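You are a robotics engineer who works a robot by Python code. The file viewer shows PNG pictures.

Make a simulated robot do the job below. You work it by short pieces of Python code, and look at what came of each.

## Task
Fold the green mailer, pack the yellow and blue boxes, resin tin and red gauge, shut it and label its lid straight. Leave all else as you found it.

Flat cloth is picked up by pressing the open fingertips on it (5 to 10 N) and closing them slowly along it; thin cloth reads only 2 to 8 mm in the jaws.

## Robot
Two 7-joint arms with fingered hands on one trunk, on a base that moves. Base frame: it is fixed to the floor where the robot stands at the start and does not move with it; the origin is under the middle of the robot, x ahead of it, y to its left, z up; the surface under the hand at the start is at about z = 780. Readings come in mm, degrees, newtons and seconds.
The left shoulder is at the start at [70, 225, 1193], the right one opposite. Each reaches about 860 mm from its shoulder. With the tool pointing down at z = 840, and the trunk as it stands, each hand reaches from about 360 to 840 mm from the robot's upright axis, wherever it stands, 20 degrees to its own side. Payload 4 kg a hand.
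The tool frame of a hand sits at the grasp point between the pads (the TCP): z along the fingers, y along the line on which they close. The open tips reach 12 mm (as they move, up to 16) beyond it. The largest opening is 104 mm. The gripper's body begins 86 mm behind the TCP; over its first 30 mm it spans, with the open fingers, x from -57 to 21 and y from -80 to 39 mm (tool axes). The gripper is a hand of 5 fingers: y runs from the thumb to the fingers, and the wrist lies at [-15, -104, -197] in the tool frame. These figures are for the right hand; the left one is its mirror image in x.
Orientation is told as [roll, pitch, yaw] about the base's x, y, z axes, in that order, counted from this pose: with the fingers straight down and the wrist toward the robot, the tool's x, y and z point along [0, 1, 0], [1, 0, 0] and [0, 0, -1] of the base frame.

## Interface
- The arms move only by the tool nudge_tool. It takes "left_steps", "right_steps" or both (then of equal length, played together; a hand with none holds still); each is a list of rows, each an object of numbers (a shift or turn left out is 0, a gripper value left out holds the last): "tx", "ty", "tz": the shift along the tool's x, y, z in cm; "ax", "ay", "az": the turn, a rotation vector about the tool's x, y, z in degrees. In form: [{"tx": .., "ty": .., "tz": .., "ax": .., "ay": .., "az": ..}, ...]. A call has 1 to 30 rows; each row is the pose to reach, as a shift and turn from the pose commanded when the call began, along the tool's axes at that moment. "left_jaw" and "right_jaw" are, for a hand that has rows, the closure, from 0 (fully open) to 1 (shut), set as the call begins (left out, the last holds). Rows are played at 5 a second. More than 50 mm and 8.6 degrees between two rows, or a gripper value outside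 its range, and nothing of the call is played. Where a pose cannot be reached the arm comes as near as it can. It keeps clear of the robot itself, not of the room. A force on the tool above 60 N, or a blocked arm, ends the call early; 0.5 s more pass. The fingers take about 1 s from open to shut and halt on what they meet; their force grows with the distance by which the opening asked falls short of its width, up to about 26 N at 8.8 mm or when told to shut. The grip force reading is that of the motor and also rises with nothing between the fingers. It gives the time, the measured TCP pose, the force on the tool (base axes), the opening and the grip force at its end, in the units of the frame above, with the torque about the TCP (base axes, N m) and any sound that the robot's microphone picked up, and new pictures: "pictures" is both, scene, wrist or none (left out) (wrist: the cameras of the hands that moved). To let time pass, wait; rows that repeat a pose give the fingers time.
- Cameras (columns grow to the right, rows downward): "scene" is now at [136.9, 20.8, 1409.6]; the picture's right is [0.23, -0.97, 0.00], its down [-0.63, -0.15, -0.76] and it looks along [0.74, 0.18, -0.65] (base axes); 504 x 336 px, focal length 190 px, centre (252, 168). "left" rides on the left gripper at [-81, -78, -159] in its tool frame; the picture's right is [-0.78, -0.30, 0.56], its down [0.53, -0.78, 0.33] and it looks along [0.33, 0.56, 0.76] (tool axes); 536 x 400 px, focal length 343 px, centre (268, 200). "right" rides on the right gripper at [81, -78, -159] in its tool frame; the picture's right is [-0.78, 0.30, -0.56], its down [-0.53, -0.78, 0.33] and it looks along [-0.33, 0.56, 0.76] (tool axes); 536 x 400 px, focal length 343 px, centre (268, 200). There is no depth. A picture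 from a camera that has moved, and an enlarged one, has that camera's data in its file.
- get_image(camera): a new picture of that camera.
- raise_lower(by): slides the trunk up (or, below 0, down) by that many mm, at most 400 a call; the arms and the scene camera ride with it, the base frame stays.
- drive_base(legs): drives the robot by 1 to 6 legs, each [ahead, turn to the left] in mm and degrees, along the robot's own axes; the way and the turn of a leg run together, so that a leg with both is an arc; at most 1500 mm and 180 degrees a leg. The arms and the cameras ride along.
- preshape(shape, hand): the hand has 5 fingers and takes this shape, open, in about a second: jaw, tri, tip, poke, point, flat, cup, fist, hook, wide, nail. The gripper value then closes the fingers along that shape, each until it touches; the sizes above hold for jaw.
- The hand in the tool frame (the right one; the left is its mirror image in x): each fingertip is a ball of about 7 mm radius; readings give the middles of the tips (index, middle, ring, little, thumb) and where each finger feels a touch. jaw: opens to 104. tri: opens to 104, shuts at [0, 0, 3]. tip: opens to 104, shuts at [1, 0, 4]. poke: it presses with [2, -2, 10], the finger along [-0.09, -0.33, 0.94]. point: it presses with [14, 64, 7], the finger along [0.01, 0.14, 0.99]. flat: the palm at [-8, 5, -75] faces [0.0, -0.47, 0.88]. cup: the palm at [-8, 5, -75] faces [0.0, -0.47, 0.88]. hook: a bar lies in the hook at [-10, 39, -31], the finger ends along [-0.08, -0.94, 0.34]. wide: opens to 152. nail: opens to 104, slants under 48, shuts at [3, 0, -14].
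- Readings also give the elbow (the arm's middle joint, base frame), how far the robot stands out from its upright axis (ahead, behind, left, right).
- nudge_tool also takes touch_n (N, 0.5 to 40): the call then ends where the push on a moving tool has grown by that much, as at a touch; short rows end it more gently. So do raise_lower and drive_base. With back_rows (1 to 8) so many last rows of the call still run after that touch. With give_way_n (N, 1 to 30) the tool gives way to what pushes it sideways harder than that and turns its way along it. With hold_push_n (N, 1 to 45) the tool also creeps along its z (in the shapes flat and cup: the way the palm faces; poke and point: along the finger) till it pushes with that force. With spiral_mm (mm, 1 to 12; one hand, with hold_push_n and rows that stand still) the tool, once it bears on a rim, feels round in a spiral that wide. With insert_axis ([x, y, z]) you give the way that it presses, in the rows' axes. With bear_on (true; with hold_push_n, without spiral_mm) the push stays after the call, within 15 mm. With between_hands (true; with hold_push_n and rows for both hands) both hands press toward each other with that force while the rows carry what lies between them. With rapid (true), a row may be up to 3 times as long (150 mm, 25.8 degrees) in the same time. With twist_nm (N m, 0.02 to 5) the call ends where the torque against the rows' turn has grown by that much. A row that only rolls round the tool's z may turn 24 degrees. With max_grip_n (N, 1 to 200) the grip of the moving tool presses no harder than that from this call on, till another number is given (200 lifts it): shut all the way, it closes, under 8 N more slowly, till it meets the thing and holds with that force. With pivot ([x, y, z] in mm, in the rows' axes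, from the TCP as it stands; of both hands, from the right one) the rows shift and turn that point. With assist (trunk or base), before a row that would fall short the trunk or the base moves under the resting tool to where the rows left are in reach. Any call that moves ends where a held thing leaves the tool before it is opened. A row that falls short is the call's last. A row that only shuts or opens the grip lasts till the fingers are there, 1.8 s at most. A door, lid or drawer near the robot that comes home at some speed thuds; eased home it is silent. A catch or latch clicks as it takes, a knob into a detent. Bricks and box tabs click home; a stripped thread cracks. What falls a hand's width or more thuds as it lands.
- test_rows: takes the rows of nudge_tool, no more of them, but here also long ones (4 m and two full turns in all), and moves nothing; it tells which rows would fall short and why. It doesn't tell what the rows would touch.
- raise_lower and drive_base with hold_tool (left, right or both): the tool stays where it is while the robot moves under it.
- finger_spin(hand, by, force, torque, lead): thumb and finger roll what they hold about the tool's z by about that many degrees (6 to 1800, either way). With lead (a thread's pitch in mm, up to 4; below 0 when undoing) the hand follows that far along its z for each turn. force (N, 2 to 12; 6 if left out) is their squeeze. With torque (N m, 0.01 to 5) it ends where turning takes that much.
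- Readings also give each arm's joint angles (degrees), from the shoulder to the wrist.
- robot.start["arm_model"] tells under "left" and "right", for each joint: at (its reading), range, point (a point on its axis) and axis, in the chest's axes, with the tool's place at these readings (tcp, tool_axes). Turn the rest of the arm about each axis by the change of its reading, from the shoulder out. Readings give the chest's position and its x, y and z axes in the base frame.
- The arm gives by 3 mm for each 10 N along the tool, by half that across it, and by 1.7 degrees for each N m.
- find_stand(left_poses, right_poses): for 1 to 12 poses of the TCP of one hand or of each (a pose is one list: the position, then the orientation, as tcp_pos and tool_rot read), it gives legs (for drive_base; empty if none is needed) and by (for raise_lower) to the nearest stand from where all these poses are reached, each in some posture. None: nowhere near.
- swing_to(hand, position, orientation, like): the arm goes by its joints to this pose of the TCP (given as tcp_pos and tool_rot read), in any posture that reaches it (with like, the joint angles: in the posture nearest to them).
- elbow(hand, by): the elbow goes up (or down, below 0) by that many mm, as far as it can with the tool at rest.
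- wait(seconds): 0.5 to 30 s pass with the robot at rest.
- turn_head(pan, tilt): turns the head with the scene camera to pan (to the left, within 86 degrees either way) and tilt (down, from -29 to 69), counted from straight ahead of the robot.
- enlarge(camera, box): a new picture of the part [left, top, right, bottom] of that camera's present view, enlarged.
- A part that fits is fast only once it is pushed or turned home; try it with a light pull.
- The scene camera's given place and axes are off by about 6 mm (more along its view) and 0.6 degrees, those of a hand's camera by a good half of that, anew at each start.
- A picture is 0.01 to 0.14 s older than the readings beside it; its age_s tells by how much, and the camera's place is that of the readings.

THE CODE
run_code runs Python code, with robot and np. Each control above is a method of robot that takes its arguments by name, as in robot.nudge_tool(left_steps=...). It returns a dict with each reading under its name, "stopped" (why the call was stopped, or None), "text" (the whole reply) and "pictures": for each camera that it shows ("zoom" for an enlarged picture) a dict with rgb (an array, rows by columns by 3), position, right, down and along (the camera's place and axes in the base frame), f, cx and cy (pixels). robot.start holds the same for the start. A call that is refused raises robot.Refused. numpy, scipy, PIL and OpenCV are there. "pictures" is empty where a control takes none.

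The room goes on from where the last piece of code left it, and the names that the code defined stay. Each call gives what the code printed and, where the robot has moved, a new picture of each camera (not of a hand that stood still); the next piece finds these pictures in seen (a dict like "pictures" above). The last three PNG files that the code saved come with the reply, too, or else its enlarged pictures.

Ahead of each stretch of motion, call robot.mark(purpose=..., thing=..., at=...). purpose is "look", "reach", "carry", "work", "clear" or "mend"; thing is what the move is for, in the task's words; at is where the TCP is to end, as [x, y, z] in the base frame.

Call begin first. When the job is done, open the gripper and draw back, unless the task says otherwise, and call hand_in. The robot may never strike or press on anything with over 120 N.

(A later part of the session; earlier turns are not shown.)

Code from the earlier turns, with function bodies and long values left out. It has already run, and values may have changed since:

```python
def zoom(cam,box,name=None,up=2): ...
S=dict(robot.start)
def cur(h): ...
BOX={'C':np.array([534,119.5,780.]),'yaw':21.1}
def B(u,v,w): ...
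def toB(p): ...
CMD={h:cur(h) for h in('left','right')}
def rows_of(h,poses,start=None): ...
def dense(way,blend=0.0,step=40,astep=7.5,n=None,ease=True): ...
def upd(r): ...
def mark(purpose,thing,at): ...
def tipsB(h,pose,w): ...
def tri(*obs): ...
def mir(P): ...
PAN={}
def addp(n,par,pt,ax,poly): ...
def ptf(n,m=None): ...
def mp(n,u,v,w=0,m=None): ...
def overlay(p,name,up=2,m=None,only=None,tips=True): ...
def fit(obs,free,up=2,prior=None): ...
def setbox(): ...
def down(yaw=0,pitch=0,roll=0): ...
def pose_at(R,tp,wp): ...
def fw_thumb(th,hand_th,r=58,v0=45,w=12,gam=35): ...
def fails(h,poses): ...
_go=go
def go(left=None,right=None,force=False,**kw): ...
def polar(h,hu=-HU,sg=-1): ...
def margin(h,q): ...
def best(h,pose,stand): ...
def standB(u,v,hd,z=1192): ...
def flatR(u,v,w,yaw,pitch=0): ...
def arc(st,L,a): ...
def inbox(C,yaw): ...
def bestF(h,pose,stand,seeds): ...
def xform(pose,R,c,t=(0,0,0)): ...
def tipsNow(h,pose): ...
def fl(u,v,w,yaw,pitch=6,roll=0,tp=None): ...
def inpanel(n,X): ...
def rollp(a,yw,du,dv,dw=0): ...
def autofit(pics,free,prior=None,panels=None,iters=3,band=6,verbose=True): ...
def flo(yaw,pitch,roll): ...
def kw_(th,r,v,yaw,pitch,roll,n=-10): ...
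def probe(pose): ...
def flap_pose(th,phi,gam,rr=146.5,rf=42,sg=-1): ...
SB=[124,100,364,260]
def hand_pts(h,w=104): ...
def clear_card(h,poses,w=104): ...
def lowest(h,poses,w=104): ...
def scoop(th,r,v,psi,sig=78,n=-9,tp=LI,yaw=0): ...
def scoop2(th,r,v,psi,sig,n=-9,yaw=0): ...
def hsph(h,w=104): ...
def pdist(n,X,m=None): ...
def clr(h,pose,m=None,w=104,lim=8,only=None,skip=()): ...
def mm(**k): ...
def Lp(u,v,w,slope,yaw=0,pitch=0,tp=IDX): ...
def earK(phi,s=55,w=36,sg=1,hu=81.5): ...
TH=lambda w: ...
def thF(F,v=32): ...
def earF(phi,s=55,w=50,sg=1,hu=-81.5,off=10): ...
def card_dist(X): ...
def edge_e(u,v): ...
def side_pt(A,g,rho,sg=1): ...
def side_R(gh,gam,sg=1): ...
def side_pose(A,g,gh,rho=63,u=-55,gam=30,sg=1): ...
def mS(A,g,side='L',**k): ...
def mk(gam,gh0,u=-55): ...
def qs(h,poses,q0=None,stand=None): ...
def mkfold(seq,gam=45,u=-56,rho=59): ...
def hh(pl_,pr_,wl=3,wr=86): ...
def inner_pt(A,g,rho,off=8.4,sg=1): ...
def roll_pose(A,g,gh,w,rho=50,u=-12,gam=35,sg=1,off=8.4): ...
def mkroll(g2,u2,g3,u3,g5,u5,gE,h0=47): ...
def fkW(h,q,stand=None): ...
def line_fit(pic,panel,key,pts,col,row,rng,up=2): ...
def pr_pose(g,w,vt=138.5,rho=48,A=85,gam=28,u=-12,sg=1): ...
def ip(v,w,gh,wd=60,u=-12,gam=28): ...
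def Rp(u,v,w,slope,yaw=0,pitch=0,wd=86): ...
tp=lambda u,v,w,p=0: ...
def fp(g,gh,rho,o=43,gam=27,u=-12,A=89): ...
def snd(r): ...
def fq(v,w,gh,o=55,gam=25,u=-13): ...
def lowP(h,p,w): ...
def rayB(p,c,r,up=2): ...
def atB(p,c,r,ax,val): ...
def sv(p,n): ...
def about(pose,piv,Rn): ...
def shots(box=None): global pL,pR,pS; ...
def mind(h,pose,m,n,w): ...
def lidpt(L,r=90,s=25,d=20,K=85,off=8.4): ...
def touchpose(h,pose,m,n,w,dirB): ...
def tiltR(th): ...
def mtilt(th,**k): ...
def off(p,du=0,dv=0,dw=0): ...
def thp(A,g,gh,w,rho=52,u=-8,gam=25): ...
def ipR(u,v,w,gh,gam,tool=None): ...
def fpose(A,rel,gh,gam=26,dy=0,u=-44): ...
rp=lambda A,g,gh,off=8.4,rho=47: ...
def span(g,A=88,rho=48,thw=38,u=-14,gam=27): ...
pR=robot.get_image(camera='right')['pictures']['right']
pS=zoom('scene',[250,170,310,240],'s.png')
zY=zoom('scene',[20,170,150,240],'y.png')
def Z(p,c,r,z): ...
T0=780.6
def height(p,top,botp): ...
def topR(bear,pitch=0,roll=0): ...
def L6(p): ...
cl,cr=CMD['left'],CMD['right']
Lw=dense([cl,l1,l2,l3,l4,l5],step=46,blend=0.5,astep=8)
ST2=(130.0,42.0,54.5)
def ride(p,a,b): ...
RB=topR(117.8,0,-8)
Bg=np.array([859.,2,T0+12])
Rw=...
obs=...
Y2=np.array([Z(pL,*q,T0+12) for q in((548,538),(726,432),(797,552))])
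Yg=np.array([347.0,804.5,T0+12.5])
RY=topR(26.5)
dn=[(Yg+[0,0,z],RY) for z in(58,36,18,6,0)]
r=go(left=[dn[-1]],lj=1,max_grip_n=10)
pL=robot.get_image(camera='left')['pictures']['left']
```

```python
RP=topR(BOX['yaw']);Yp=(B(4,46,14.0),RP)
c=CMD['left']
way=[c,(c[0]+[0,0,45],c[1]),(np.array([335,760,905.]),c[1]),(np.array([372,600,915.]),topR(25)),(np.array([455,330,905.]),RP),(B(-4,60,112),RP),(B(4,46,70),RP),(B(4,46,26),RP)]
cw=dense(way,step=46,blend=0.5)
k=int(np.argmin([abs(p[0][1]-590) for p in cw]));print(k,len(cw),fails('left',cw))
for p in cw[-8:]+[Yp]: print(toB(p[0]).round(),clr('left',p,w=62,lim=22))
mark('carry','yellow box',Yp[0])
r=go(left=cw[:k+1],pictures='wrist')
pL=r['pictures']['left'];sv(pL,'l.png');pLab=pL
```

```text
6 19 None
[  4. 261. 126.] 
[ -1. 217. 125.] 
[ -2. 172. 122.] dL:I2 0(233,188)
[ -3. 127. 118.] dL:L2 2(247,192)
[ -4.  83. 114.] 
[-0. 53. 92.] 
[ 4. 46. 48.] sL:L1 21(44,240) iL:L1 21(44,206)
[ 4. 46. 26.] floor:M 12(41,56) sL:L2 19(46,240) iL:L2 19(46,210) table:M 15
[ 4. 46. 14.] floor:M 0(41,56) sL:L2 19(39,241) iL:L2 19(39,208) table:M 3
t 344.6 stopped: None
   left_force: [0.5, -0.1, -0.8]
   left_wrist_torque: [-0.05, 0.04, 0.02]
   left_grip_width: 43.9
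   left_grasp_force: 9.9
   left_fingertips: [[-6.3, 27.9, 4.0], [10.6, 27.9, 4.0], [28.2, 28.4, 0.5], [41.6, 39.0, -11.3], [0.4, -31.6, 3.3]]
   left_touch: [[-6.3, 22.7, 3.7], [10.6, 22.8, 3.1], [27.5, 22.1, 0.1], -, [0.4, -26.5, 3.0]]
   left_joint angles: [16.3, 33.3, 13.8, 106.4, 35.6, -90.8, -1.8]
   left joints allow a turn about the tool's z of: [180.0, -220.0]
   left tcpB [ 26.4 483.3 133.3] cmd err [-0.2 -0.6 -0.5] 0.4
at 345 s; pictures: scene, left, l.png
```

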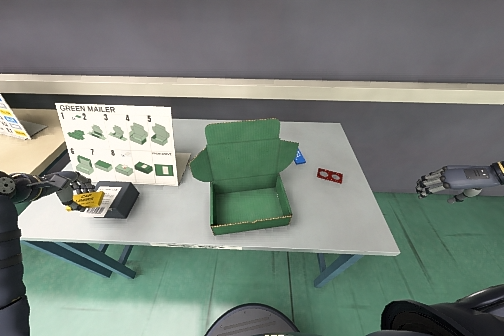

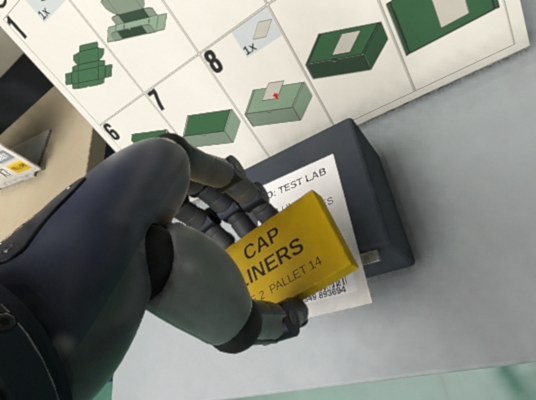

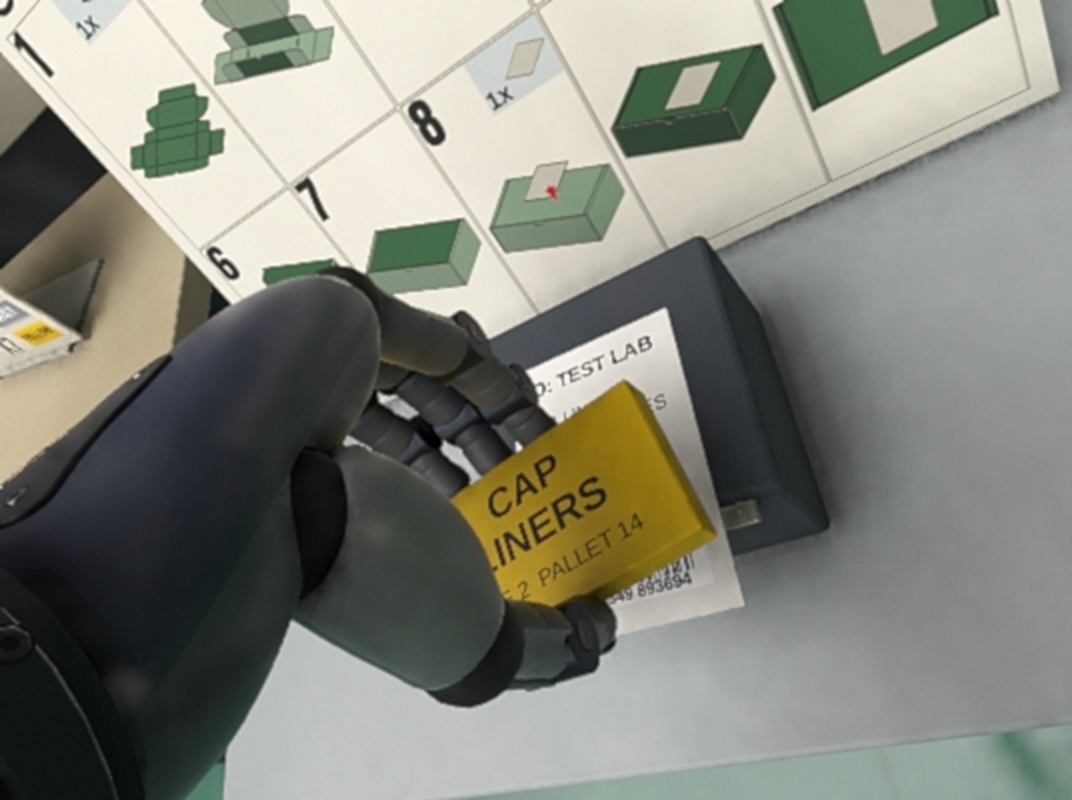

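```python
import inspect
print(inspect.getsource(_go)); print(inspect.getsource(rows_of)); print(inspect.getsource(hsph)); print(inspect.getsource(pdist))
for k,v in PAN.items(): print(k,{a:(np.round(b,1).tolist() if a!='par' else b) for a,b in v.items()})
print({k:v for k,v in S.items() if k!='text'})
print(len(cw),[toB(p[0]).round().tolist() for p in cw])
print(SB)
p=robot.get_image(camera='scene')['pictures']['scene']; sv(p,'full.png')
pS=zoom('scene',SB,'s.png');pL=robot.get_image(camera='left')['pictures']['left'];sv(pL,'l.png')
```

```text
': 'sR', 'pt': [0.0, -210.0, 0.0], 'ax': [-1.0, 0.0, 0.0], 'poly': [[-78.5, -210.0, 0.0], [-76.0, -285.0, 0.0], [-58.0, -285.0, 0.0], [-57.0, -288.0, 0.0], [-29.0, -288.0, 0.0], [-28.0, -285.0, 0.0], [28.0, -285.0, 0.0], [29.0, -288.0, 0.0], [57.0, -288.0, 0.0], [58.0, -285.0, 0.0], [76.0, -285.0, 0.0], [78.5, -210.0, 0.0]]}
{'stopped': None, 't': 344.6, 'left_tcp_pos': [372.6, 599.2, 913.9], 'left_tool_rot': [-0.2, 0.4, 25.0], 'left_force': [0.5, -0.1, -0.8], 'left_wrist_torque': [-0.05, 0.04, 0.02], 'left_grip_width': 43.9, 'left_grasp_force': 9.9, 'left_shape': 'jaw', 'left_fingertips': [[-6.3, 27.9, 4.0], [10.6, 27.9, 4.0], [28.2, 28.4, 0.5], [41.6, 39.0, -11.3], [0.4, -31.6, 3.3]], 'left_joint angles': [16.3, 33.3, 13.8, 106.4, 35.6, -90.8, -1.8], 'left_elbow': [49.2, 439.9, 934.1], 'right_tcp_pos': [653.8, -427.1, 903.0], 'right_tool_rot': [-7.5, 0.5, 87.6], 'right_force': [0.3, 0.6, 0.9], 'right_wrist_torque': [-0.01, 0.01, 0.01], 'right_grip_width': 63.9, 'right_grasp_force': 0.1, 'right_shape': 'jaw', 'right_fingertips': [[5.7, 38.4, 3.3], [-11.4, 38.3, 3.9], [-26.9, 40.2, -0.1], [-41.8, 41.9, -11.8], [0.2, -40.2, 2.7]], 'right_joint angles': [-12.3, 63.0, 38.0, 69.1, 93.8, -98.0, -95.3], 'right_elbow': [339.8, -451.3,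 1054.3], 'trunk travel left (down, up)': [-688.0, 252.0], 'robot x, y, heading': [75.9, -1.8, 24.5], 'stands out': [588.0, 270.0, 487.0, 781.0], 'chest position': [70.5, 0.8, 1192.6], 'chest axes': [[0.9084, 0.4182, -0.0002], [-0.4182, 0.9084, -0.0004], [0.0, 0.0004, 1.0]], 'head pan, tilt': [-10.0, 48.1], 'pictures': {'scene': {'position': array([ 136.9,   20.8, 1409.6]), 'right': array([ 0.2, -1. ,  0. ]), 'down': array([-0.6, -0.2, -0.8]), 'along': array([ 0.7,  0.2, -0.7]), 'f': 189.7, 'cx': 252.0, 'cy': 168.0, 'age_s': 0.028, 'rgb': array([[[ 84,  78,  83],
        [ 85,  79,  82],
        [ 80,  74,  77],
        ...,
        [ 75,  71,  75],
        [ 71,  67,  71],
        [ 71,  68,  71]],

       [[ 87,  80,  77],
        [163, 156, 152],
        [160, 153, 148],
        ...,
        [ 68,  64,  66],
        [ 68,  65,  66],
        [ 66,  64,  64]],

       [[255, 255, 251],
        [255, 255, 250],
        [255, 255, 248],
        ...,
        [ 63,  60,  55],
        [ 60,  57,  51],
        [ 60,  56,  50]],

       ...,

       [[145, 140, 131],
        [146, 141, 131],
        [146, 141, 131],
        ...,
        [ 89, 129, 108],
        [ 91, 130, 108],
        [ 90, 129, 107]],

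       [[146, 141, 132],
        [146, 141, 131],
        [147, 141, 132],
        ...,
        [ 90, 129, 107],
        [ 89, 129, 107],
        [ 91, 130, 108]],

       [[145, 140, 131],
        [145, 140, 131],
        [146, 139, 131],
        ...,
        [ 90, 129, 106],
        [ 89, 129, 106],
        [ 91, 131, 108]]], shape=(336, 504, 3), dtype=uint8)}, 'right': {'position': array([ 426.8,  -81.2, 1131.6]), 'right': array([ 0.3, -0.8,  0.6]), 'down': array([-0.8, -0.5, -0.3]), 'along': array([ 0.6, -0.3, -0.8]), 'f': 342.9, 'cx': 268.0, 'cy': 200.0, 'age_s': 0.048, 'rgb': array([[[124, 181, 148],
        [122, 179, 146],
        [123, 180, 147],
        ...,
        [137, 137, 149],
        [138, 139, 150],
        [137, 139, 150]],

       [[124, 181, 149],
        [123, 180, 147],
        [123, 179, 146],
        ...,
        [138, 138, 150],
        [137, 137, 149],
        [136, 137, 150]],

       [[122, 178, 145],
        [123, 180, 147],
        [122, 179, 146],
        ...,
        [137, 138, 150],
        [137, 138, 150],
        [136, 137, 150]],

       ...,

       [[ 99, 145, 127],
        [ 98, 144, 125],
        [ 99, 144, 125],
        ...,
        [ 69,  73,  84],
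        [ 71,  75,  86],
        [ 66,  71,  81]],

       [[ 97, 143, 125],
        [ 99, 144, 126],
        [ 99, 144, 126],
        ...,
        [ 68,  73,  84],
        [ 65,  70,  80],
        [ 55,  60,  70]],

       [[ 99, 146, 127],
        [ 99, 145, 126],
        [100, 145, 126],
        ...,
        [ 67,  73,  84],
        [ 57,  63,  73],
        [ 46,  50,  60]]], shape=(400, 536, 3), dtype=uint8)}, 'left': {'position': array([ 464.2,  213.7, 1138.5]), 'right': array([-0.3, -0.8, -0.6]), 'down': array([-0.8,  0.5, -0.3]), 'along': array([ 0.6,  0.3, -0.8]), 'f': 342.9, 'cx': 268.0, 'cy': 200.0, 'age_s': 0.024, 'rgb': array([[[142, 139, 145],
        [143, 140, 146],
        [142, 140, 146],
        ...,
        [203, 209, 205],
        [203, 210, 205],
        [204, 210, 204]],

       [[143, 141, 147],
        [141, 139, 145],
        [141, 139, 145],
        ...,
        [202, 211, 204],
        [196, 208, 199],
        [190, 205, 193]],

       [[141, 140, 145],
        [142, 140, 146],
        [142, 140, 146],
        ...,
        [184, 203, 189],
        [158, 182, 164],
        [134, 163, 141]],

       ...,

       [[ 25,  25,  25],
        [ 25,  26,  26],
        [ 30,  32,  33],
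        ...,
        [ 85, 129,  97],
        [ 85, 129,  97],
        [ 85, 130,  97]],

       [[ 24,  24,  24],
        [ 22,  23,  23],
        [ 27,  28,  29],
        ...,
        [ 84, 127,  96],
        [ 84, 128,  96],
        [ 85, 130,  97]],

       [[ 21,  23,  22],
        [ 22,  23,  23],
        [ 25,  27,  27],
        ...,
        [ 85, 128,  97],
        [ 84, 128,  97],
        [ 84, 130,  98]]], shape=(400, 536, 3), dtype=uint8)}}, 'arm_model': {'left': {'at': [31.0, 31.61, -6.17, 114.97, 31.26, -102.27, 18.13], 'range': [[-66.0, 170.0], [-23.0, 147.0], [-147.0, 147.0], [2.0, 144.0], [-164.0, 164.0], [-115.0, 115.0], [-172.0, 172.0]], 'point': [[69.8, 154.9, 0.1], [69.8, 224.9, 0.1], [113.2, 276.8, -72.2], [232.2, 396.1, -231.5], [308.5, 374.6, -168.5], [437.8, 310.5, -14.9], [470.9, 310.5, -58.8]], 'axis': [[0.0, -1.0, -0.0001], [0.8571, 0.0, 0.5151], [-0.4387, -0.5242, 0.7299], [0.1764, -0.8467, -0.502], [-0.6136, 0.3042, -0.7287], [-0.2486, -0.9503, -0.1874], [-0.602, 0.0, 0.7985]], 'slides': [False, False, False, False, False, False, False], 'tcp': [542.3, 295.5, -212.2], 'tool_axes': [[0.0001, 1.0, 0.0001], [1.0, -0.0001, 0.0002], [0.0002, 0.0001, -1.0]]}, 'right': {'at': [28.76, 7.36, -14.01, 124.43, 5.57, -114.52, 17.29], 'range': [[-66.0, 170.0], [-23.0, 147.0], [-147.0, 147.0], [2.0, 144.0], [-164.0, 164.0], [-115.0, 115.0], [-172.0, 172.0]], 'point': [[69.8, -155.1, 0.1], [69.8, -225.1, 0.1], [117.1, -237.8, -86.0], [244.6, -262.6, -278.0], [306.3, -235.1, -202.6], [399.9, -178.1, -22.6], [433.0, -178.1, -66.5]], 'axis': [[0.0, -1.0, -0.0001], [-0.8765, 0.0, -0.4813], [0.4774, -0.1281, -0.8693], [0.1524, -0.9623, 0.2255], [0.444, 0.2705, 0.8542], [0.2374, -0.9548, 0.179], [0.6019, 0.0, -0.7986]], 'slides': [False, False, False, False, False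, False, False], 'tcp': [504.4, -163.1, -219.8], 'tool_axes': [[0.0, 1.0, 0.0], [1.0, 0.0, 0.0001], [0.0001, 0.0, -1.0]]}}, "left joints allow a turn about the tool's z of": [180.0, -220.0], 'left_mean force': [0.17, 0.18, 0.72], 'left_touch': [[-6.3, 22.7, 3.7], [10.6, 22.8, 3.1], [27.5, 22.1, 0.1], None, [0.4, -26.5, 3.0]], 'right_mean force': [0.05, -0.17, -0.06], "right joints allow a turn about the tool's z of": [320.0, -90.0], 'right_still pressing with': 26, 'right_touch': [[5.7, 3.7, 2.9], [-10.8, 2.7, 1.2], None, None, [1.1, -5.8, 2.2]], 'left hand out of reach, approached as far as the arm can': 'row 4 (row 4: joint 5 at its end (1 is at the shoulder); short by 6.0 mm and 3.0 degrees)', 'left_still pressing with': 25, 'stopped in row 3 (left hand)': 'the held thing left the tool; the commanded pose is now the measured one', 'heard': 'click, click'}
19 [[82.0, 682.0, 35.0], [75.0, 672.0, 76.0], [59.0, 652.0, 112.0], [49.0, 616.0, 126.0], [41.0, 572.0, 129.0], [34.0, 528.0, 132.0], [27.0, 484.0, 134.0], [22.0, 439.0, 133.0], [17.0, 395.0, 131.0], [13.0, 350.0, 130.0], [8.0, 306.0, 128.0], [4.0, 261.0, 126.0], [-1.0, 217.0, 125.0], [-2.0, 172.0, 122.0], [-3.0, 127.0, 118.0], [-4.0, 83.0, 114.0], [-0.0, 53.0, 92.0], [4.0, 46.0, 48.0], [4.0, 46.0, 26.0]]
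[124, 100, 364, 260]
at 345 s; pictures: full.png, s.png, l.png
```

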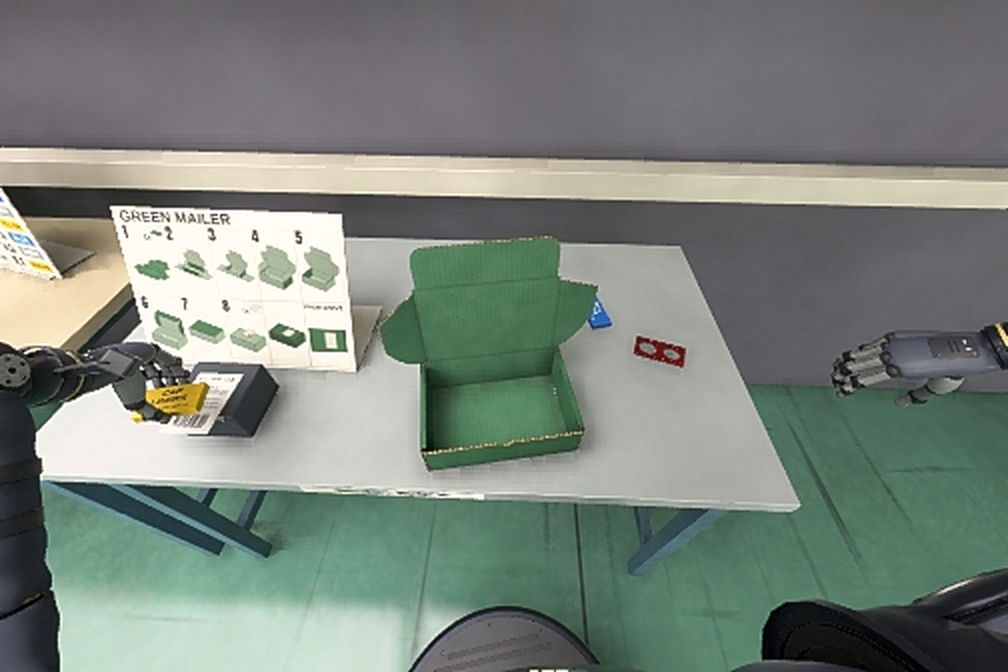

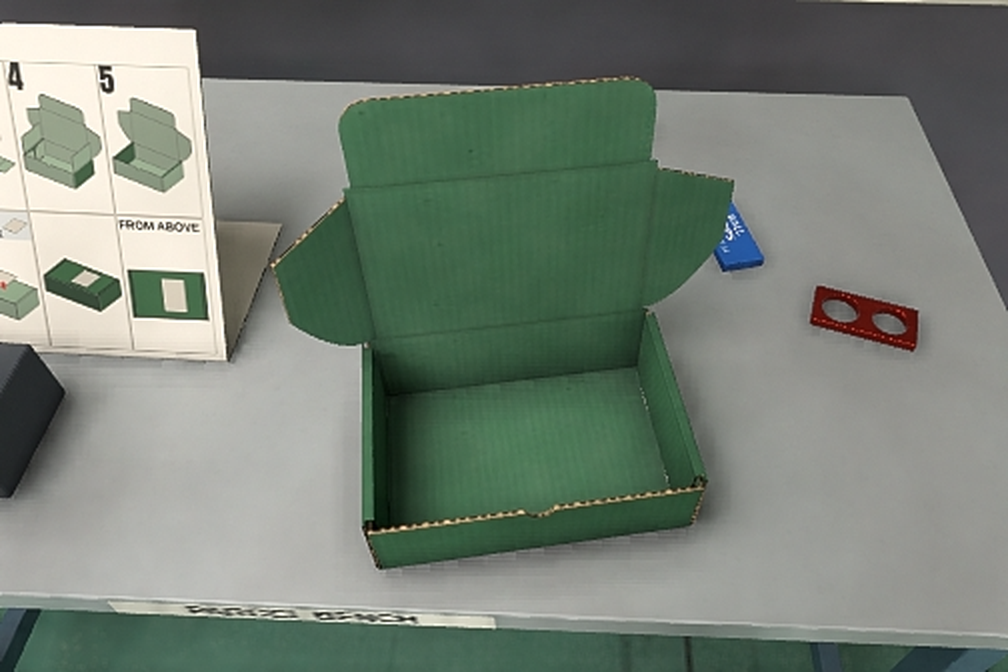

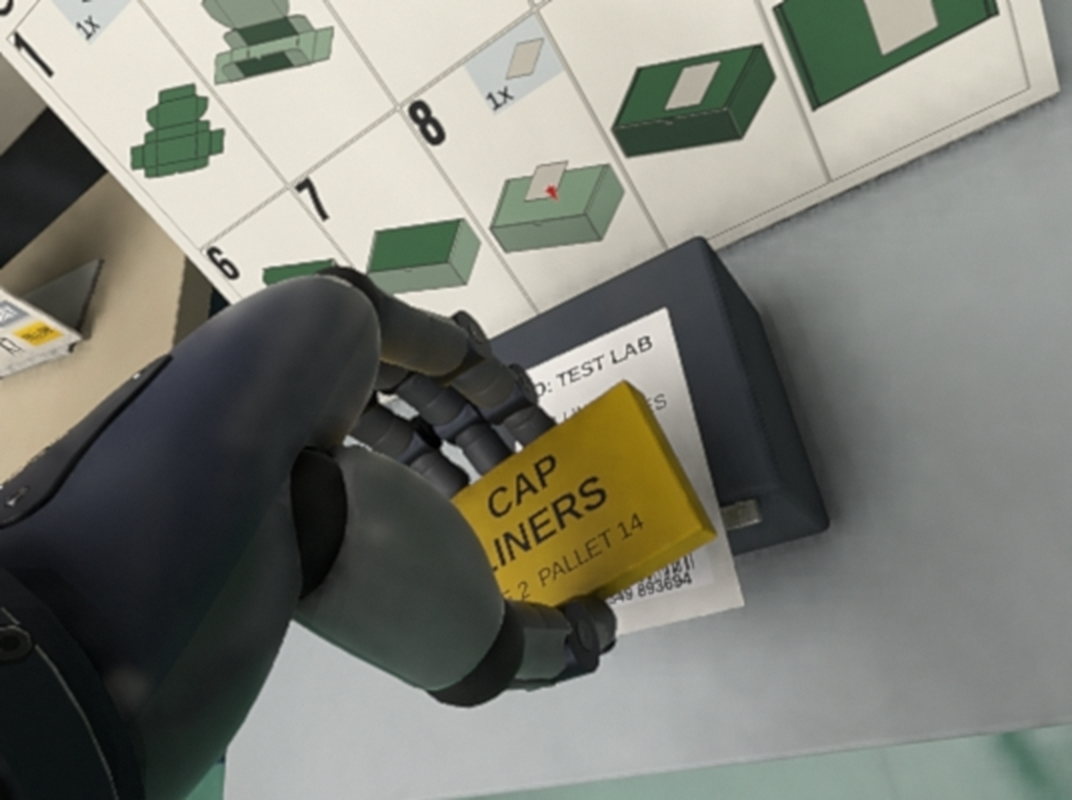

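```python
for k in ['F','K','lid','tuck','dL','dR']: print(k,{a:(np.round(b,1).tolist() if a!='par' else b) for a,b in PAN[k].items()})
Ry_=topR(BOX['yaw'])
print(toB(cur('left')[0]))
way=[cur('left'),(B(-25,250,126),Ry_),(B(-25,130,116),Ry_),(B(0,46,104),Ry_),(B(4,46,50),Ry_),(B(4,46,26),Ry_)]
c2=dense(way,blend=0.7,step=45)
for p in c2: print(toB(p[0]).round(),clr('left',p,w=47,lim=22))
print(fails('left',c2))
print(clr('left',(B(4,46,14),Ry_),w=62,lim=22))
```

```text
F {'par': 'floor', 'pt': [-81.5, 0.0, 0.0], 'ax': [0.0, 1.0, 0.0], 'poly': [[-81.5, -123.5, 0.0], [-158.5, -123.5, 0.0], [-158.5, -11.0, 0.0], [-147.5, 0.0, 0.0], [-158.5, 11.0, 0.0], [-158.5, 123.5, 0.0], [-81.5, 123.5, 0.0]]}
K {'par': 'floor', 'pt': [81.5, 0.0, 0.0], 'ax': [0.0, -1.0, 0.0], 'poly': [[81.5, -123.5, 0.0], [158.5, -123.5, 0.0], [158.5, 123.5, 0.0], [81.5, 123.5, 0.0]]}
lid {'par': 'K', 'pt': [158.5, 0.0, 0.0], 'ax': [0.0, -1.0, 0.0], 'poly': [[158.5, -115.5, 0.0], [318.0, -115.5, 0.0], [318.0, 115.5, 0.0], [158.5, 115.5, 0.0]]}
tuck {'par': 'lid', 'pt': [318.0, 0.0, 0.0], 'ax': [0.0, -1.0, 0.0], 'poly': [[318.0, -110.0, 0.0], [368.0, -110.0, 0.0], [382.0, -104.0, 0.0], [388.0, -90.0, 0.0], [388.0, 90.0, 0.0], [382.0, 104.0, 0.0], [368.0, 110.0, 0.0], [318.0, 110.0, 0.0]]}
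dL {'par': 'lid', 'pt': [0.0, 115.5, 0.0], 'ax': [1.0, 0.0, 0.0], 'poly': [[160.0, 115.5, 0.0], [162.0, 128.0, 0.0], [175.0, 149.0, 0.0], [197.0, 167.0, 0.0], [227.0, 183.0, 0.0], [287.5, 183.0, 0.0], [310.0, 115.5, 0.0]]}
dR {'par': 'lid', 'pt': [0.0, -115.5, 0.0], 'ax': [-1.0, 0.0, 0.0], 'poly': [[160.0, -115.5, 0.0], [162.0, -128.0, 0.0], [175.0, -149.0, 0.0], [197.0, -167.0, 0.0], [227.0, -183.0, 0.0], [287.5, -183.0, 0.0], [310.0, -115.5, 0.0]]}
[ 26.4 483.3 133.3]
[ 22. 462. 133.] 
[ 12. 419. 131.] 
[  3. 376. 130.] 
[ -7. 334. 129.] 
[-16. 291. 127.] 
[-23. 248. 125.] 
[-25. 204. 122.] 
[-25. 161. 119.] 
[-20. 118. 114.] 
[ -9.  76. 108.] 
[ 0. 50. 88.] 
[ 4. 46. 48.] sL:L1 21(37,240) iL:L1 21(37,207)
[ 4. 46. 26.] floor:M 12(34,57) sL:L2 19(42,240) iL:L2 19(42,210) table:M 15
None
floor:M 0(41,56) sL:L2 19(39,241) iL:L2 19(39,208) table:M 3
at 345 s; pictures: scene
```

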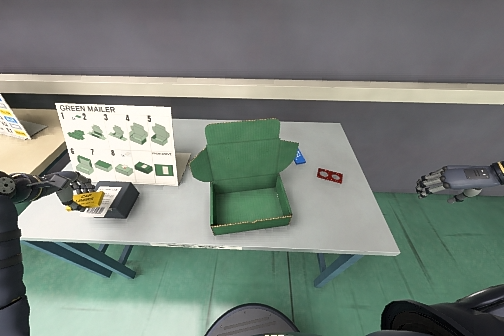

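```python
Yp=(B(4,46,14.2),Ry_)
mark('carry','yellow box',Yp[0])
way=[cur('left'),(B(-25,250,126),Ry_),(B(-25,130,116),Ry_),(B(0,46,104),Ry_),(B(4,46,50),Ry_),(B(4,46,22),Ry_)]
c2=dense(way,blend=0.7,step=45)
r=go(left=c2)
r=go(left=[(B(4,46,17),Ry_),(B(4,46,13.5),Ry_)],touch_n=3)
print(toB(cur('left')[0]),S['left_force'],S['left_grip_width'])
shots()
```

```text
t 348.1 stopped: None
   left_force: [-0.6, -0.3, -0.4]
   left_wrist_torque: [-0.04, 0.06, -0.01]
   left_grip_width: 43.1
   left_grasp_force: 9.8
   left_fingertips: [[-6.3, 27.9, 4.0], [10.6, 27.9, 4.0], [28.0, 28.0, 0.2], [42.2, 40.9, -11.9], [0.4, -31.6, 3.3]]
   left_touch: [[-5.9, 23.3, 4.0], [10.9, 23.3, 3.9], [26.9, 23.5, -0.1], -, [-0.4, -26.5, 2.9]]
   left_joint angles: [28.6, 9.1, -56.1, 103.2, -1.1, -89.8, 55.0]
   left joints allow a turn about the tool's z of: [230.0, -40.0]
   left tcpB [ 2.3 45.8 22.9] cmd err [-1.7 -0.2  0.9] 0.4
t 348.9 stopped: None
   left_force: [1.1, 0.9, -0.3]
   left_wrist_torque: [-0.02, 0.01, 0.01]
   left_grip_width: 43.1
   left_grasp_force: 9.7
   left_fingertips: [[-6.3, 27.9, 4.0], [10.6, 27.9, 4.0], [28.0, 28.0, 0.2], [42.2, 40.9, -11.9], [0.4, -31.6, 3.3]]
   left_touch: [[-5.9, 23.5, 3.7], [10.8, 23.0, 4.0], [26.8, 22.7, 0.1], -, [-0.1, -25.4, 3.6]]
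   left_joint angles: [28.1, 9.1, -56.4, 102.4, -1.5, -88.6, 55.3]
   left joints allow a turn about the tool's z of: [230.0, -40.0]
   left tcpB [ 1.  45.  15.9] cmd err [-3.  -1.   2.4] 0.4
[ 1.  45.  15.9] [1.1, 0.9, -0.3] 43.1
at 349 s; pictures: scene, left, s.png, r.png, l.png
```

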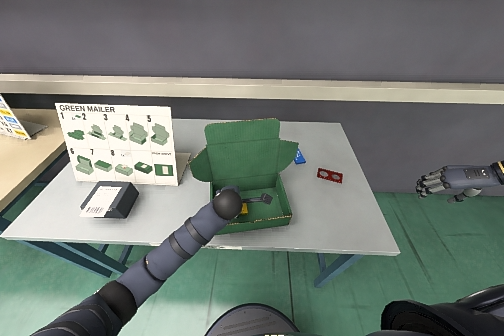

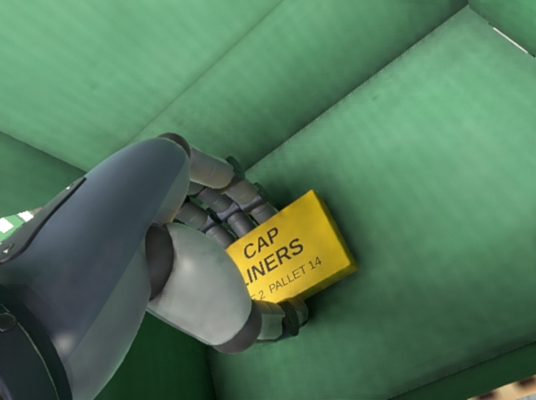

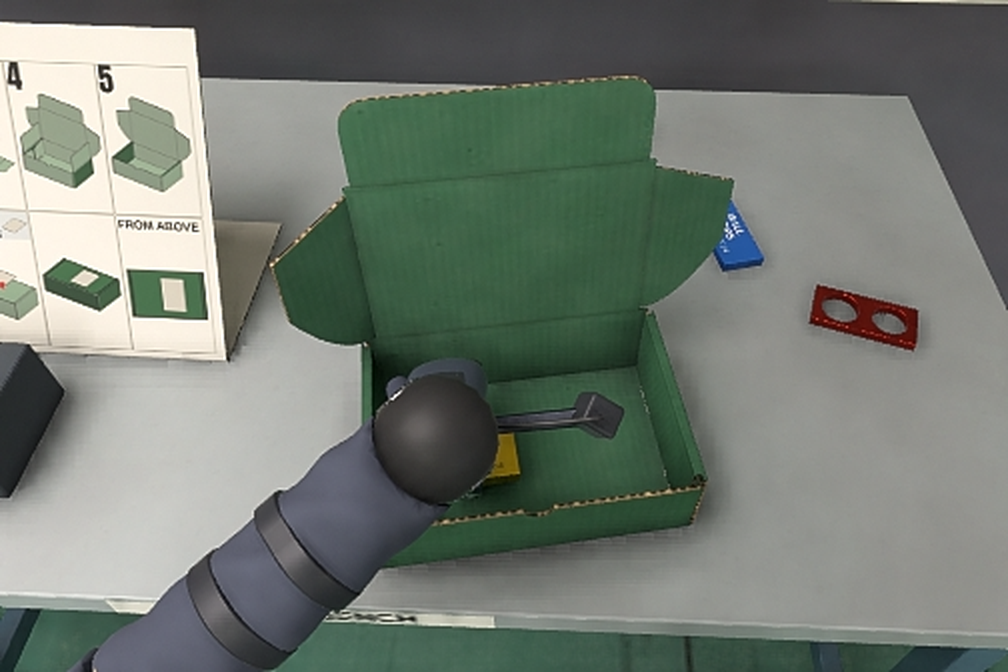

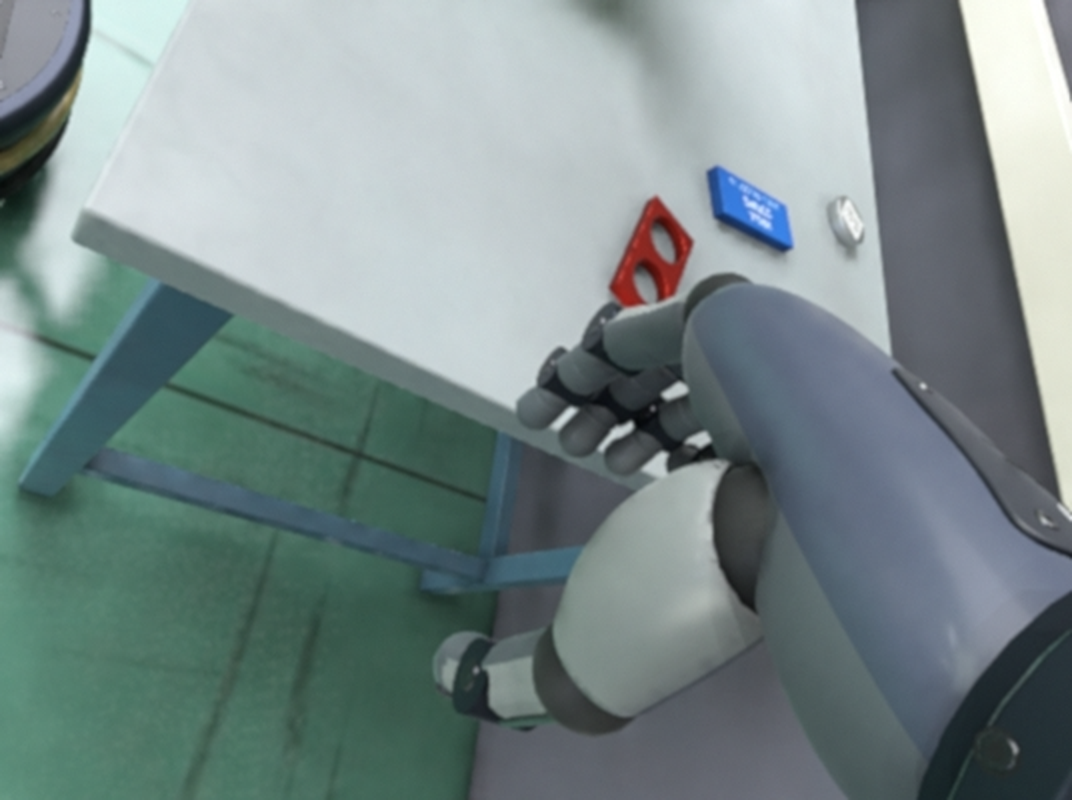

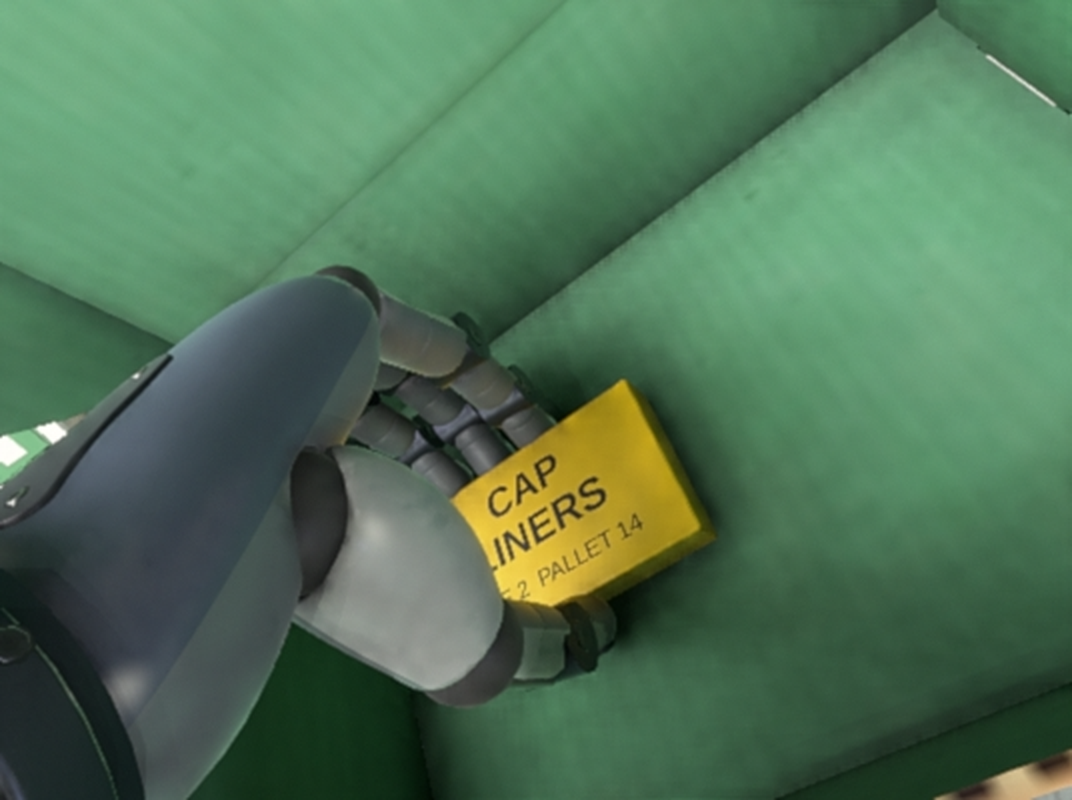

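```python
ST1n=tuple(S['robot x, y, heading']); print(ST1n,ST2)
Lpark=(B(-45,70,150),Ry_)
way=[(B(4,46,12),Ry_),(B(2,46,100),Ry_),Lpark]
c3=dense(way,blend=0.6,step=45)
for p in c3: print(toB(p[0]).round(),clr('left',p,w=62,lim=15))
print(fails('left',c3))
for t in np.linspace(0,1,9):
    st=np.array(ST1n)*(1-t)+np.array(ST2)*t
    pl=ride(Lpark,ST1n,st); pr=ride(cur('right'),ST1n,st)
    print(round(t,2),pl[0].round(),toB(pl[0]).round(),clr('left',pl,w=62,lim=40),clear_card('left',[pl],62),'|',pr[0].round(),clr('right',pr,w=64,lim=40))
```

```text
(75.9, -1.8, 24.5) (130.0, 42.0, 54.5)
[ 4. 46. 32.] 
[ 3. 46. 72.] 
[ -8.  51. 108.] 
[-32.  63. 136.] 
[-45.  70. 150.] 
None
0.0 [467. 191. 931.] [-45.  70. 150.]  [248] | [ 653. -428.  902.] 
0.12 [460. 221. 931.] [-39. 101. 150.]  [228] | [ 686. -384.  902.] 
0.25 [452. 251. 931.] [-35. 131. 150.] dL:R2 39(261,211) [212] | [ 717. -338.  902.] 
0.38 [442. 280. 931.] [-33. 162. 150.] dL:I2 33(259,207) [200] | [ 745. -291.  902.] 
0.5 [431. 307. 931.] [-33. 191. 150.]  [192] | [ 771. -242.  902.] 
0.62 [418. 333. 931.] [-35. 221. 150.]  [188] | [ 793. -192.  902.] 
0.75 [404. 358. 931.] [-38. 249. 150.]  [188] | [ 813. -142.  902.] 
0.88 [389. 382. 931.] [-43. 277. 150.]  [195] | [829. -90. 902.] 
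1.0 [373. 404. 931.] [-49. 304. 150.]  [206] | [843. -38. 902.]
at 349 s; pictures: scene
```

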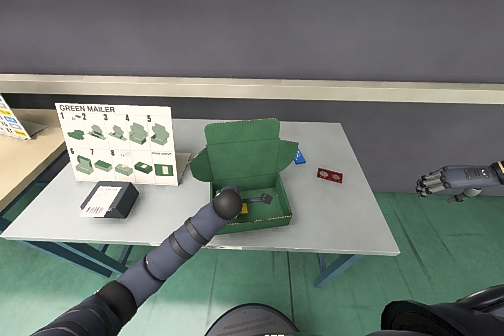

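```python
r=go(left=[(B(4,46,11.5),Ry_)],quiet=True)
print(toB(cur('left')[0]),S['left_force'])
mark('clear','yellow box',Lpark[0])
r=go(left=[(B(4,46,12),Ry_)],lj=1-62/104,quiet=True)
print(S['left_grip_width'],S['left_force'])
r=go(left=c3,quiet=True)
print(toB(cur('left')[0]),r['stopped'])
pS=zoom('scene',SB,'s.png')
# arc leg that lands on ST2
def arc_end(st,a,t):
    h=np.radians(st[2]);tt=np.radians(t);ch=a*np.sinc(tt/2/np.pi)
    return np.array([st[0]+ch*np.cos(h+tt/2),st[1]+ch*np.sin(h+tt/2),st[2]+t])
print(arc_end(S['robot x, y, heading'],70,30))
```

```text
[ 1.2 45.4 14.9] [0.1, 0.3, 2.2]
61.1 [-1.1, -1.2, 2.7]
[-1.4 46.7 82.9] stopped in row 4 (left hand): the held thing left the tool; the commanded pose is now the measured one
[129.3  42.2  54.5]
at 352 s; pictures: scene, left, s.png
```

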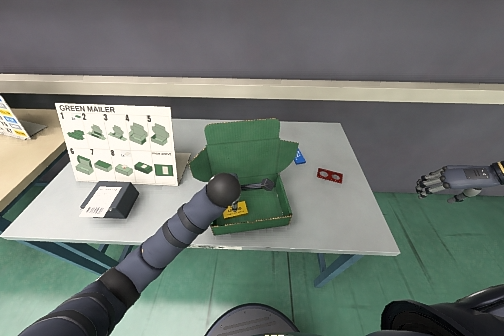

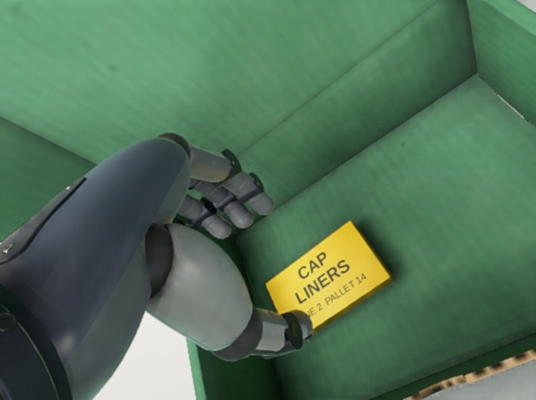

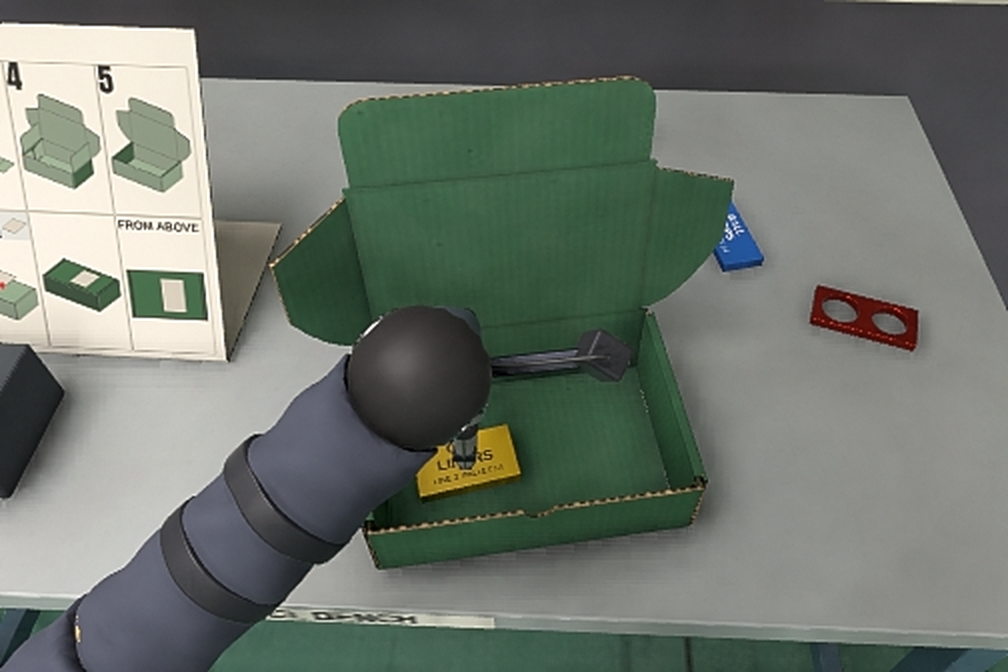

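```python
CMD['left']=cur('left')
c3=dense([cur('left'),(B(-6,50,112),Ry_),Lpark],blend=0.5,step=45)
r=go(left=c3,quiet=True); print(toB(cur('left')[0]),r['stopped'])
mark('reach','blue box',Bg[0] if isinstance(Bg,tuple) else Bg)
r=robot.drive_base(legs=[[70,30]]);upd(r)
for h in('left','right'): CMD[h]=cur(h)
print(r['stopped'],S['robot x, y, heading'],cur('right')[0],S['right_tool_rot'],cur('left')[0])
p=robot.get_image(camera='scene')['pictures']['scene']; sv(p,'full.png')
pR=robot.get_image(camera='right')['pictures']['right'];sv(pR,'r.png')
```

```text
[-46.9  70.4 150.7] None
None [118.8, 43.3, 54.9] [841.5 -36.8 902.9] [-7.5, 0.5, 117.6] [370.8 405.6 931.4]
at 355 s; pictures: scene, right, left, full.png, r.png
```

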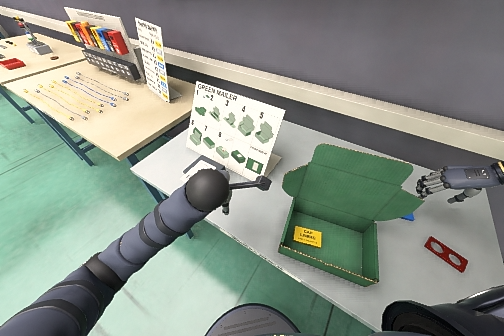

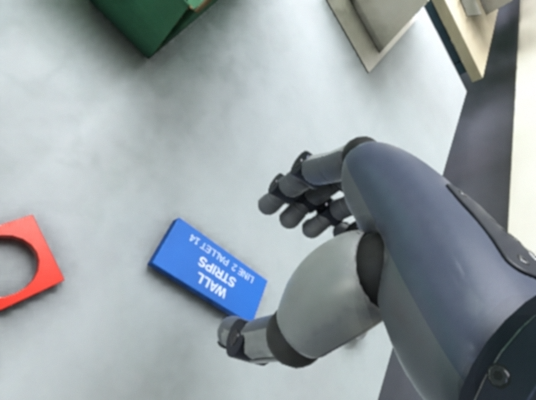

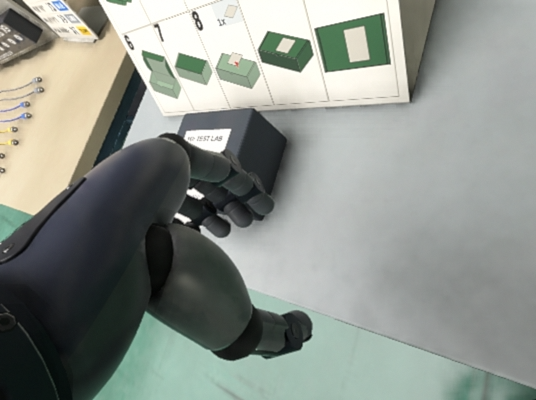

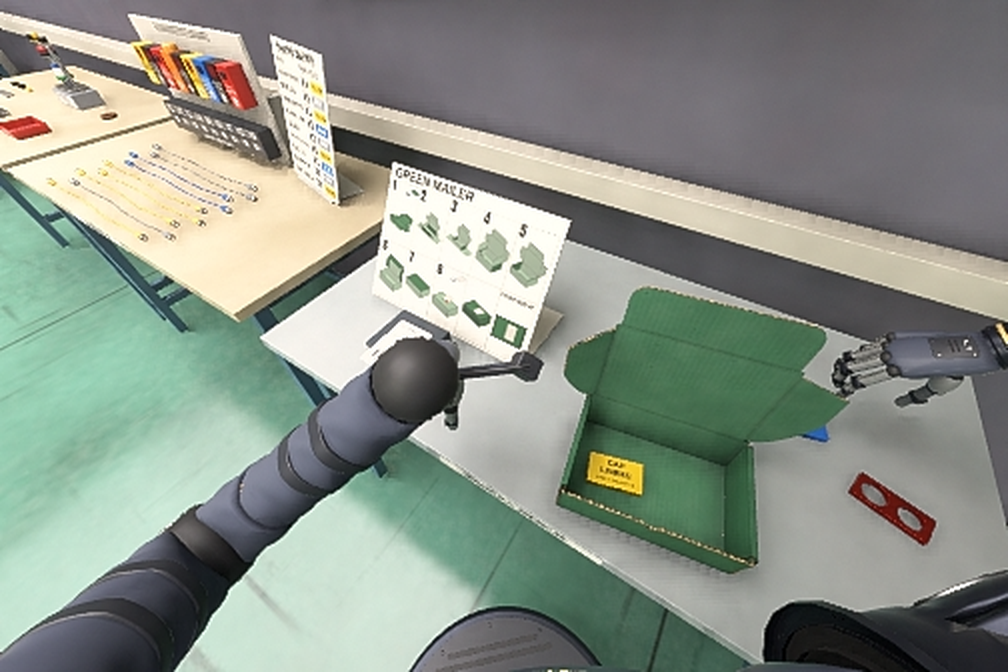

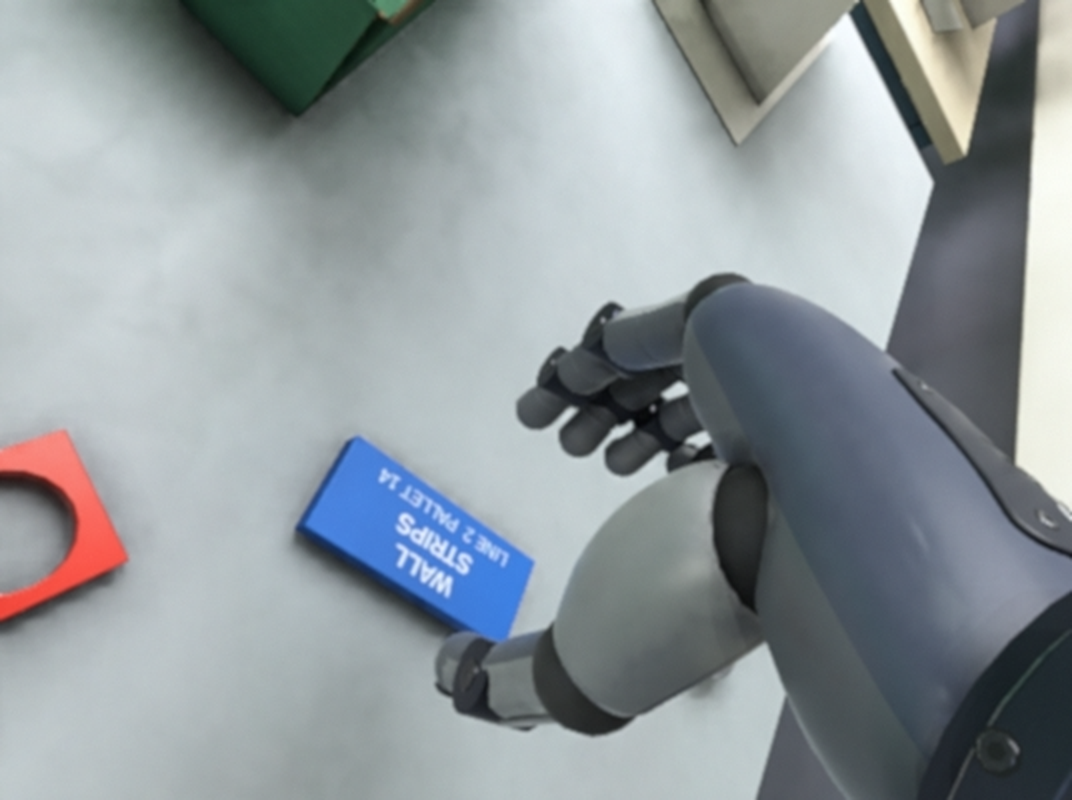

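```python
pRb=pR
for z in (790,792):
    print(z,[Z(pR,c,r,z).round(1).tolist() for c,r in [(358,436),(535,564),(505,644),(300,528)]])
print('gauge',[Z(pR,c,r,789.6).round(1).tolist() for c,r in [(66,430),(128,560)]])
print('mailer rear right',toB(Z(pR,297,114,781)))
zb=zoom('right',[130,200,290,330],'z1.png')
pS=zoom('scene',[260,130,480,300],None);overlay(pS,'s.png')
print(S['chest position'],S['right_joint angles'],Bg,RB)
```

```text
790 [[801.9, -1.2, 790.0], [899.8, 46.5, 790.0], [917.2, 9.4, 790.0], [820.9, -42.8, 790.0]]
792 [[801.8, -2.4, 792.0], [899.0, 45.0, 792.0], [916.3, 8.1, 792.0], [820.6, -43.7, 792.0]]
gauge [[751.8, -91.1, 789.6], [798.2, -96.6, 789.6]]
mailer rear right [  81.2 -122.2    0.4]
[123.8, 42.6, 1192.4] [-12.2, 63.0, 38.0, 69.2, 93.8, -98.1, -95.2] [859.    2.  792.6] [[-0.9 -0.5  0.1]
 [-0.5  0.9  0.1]
 [-0.1  0.  -1. ]]
at 355 s; pictures: z1.png, s.png
```

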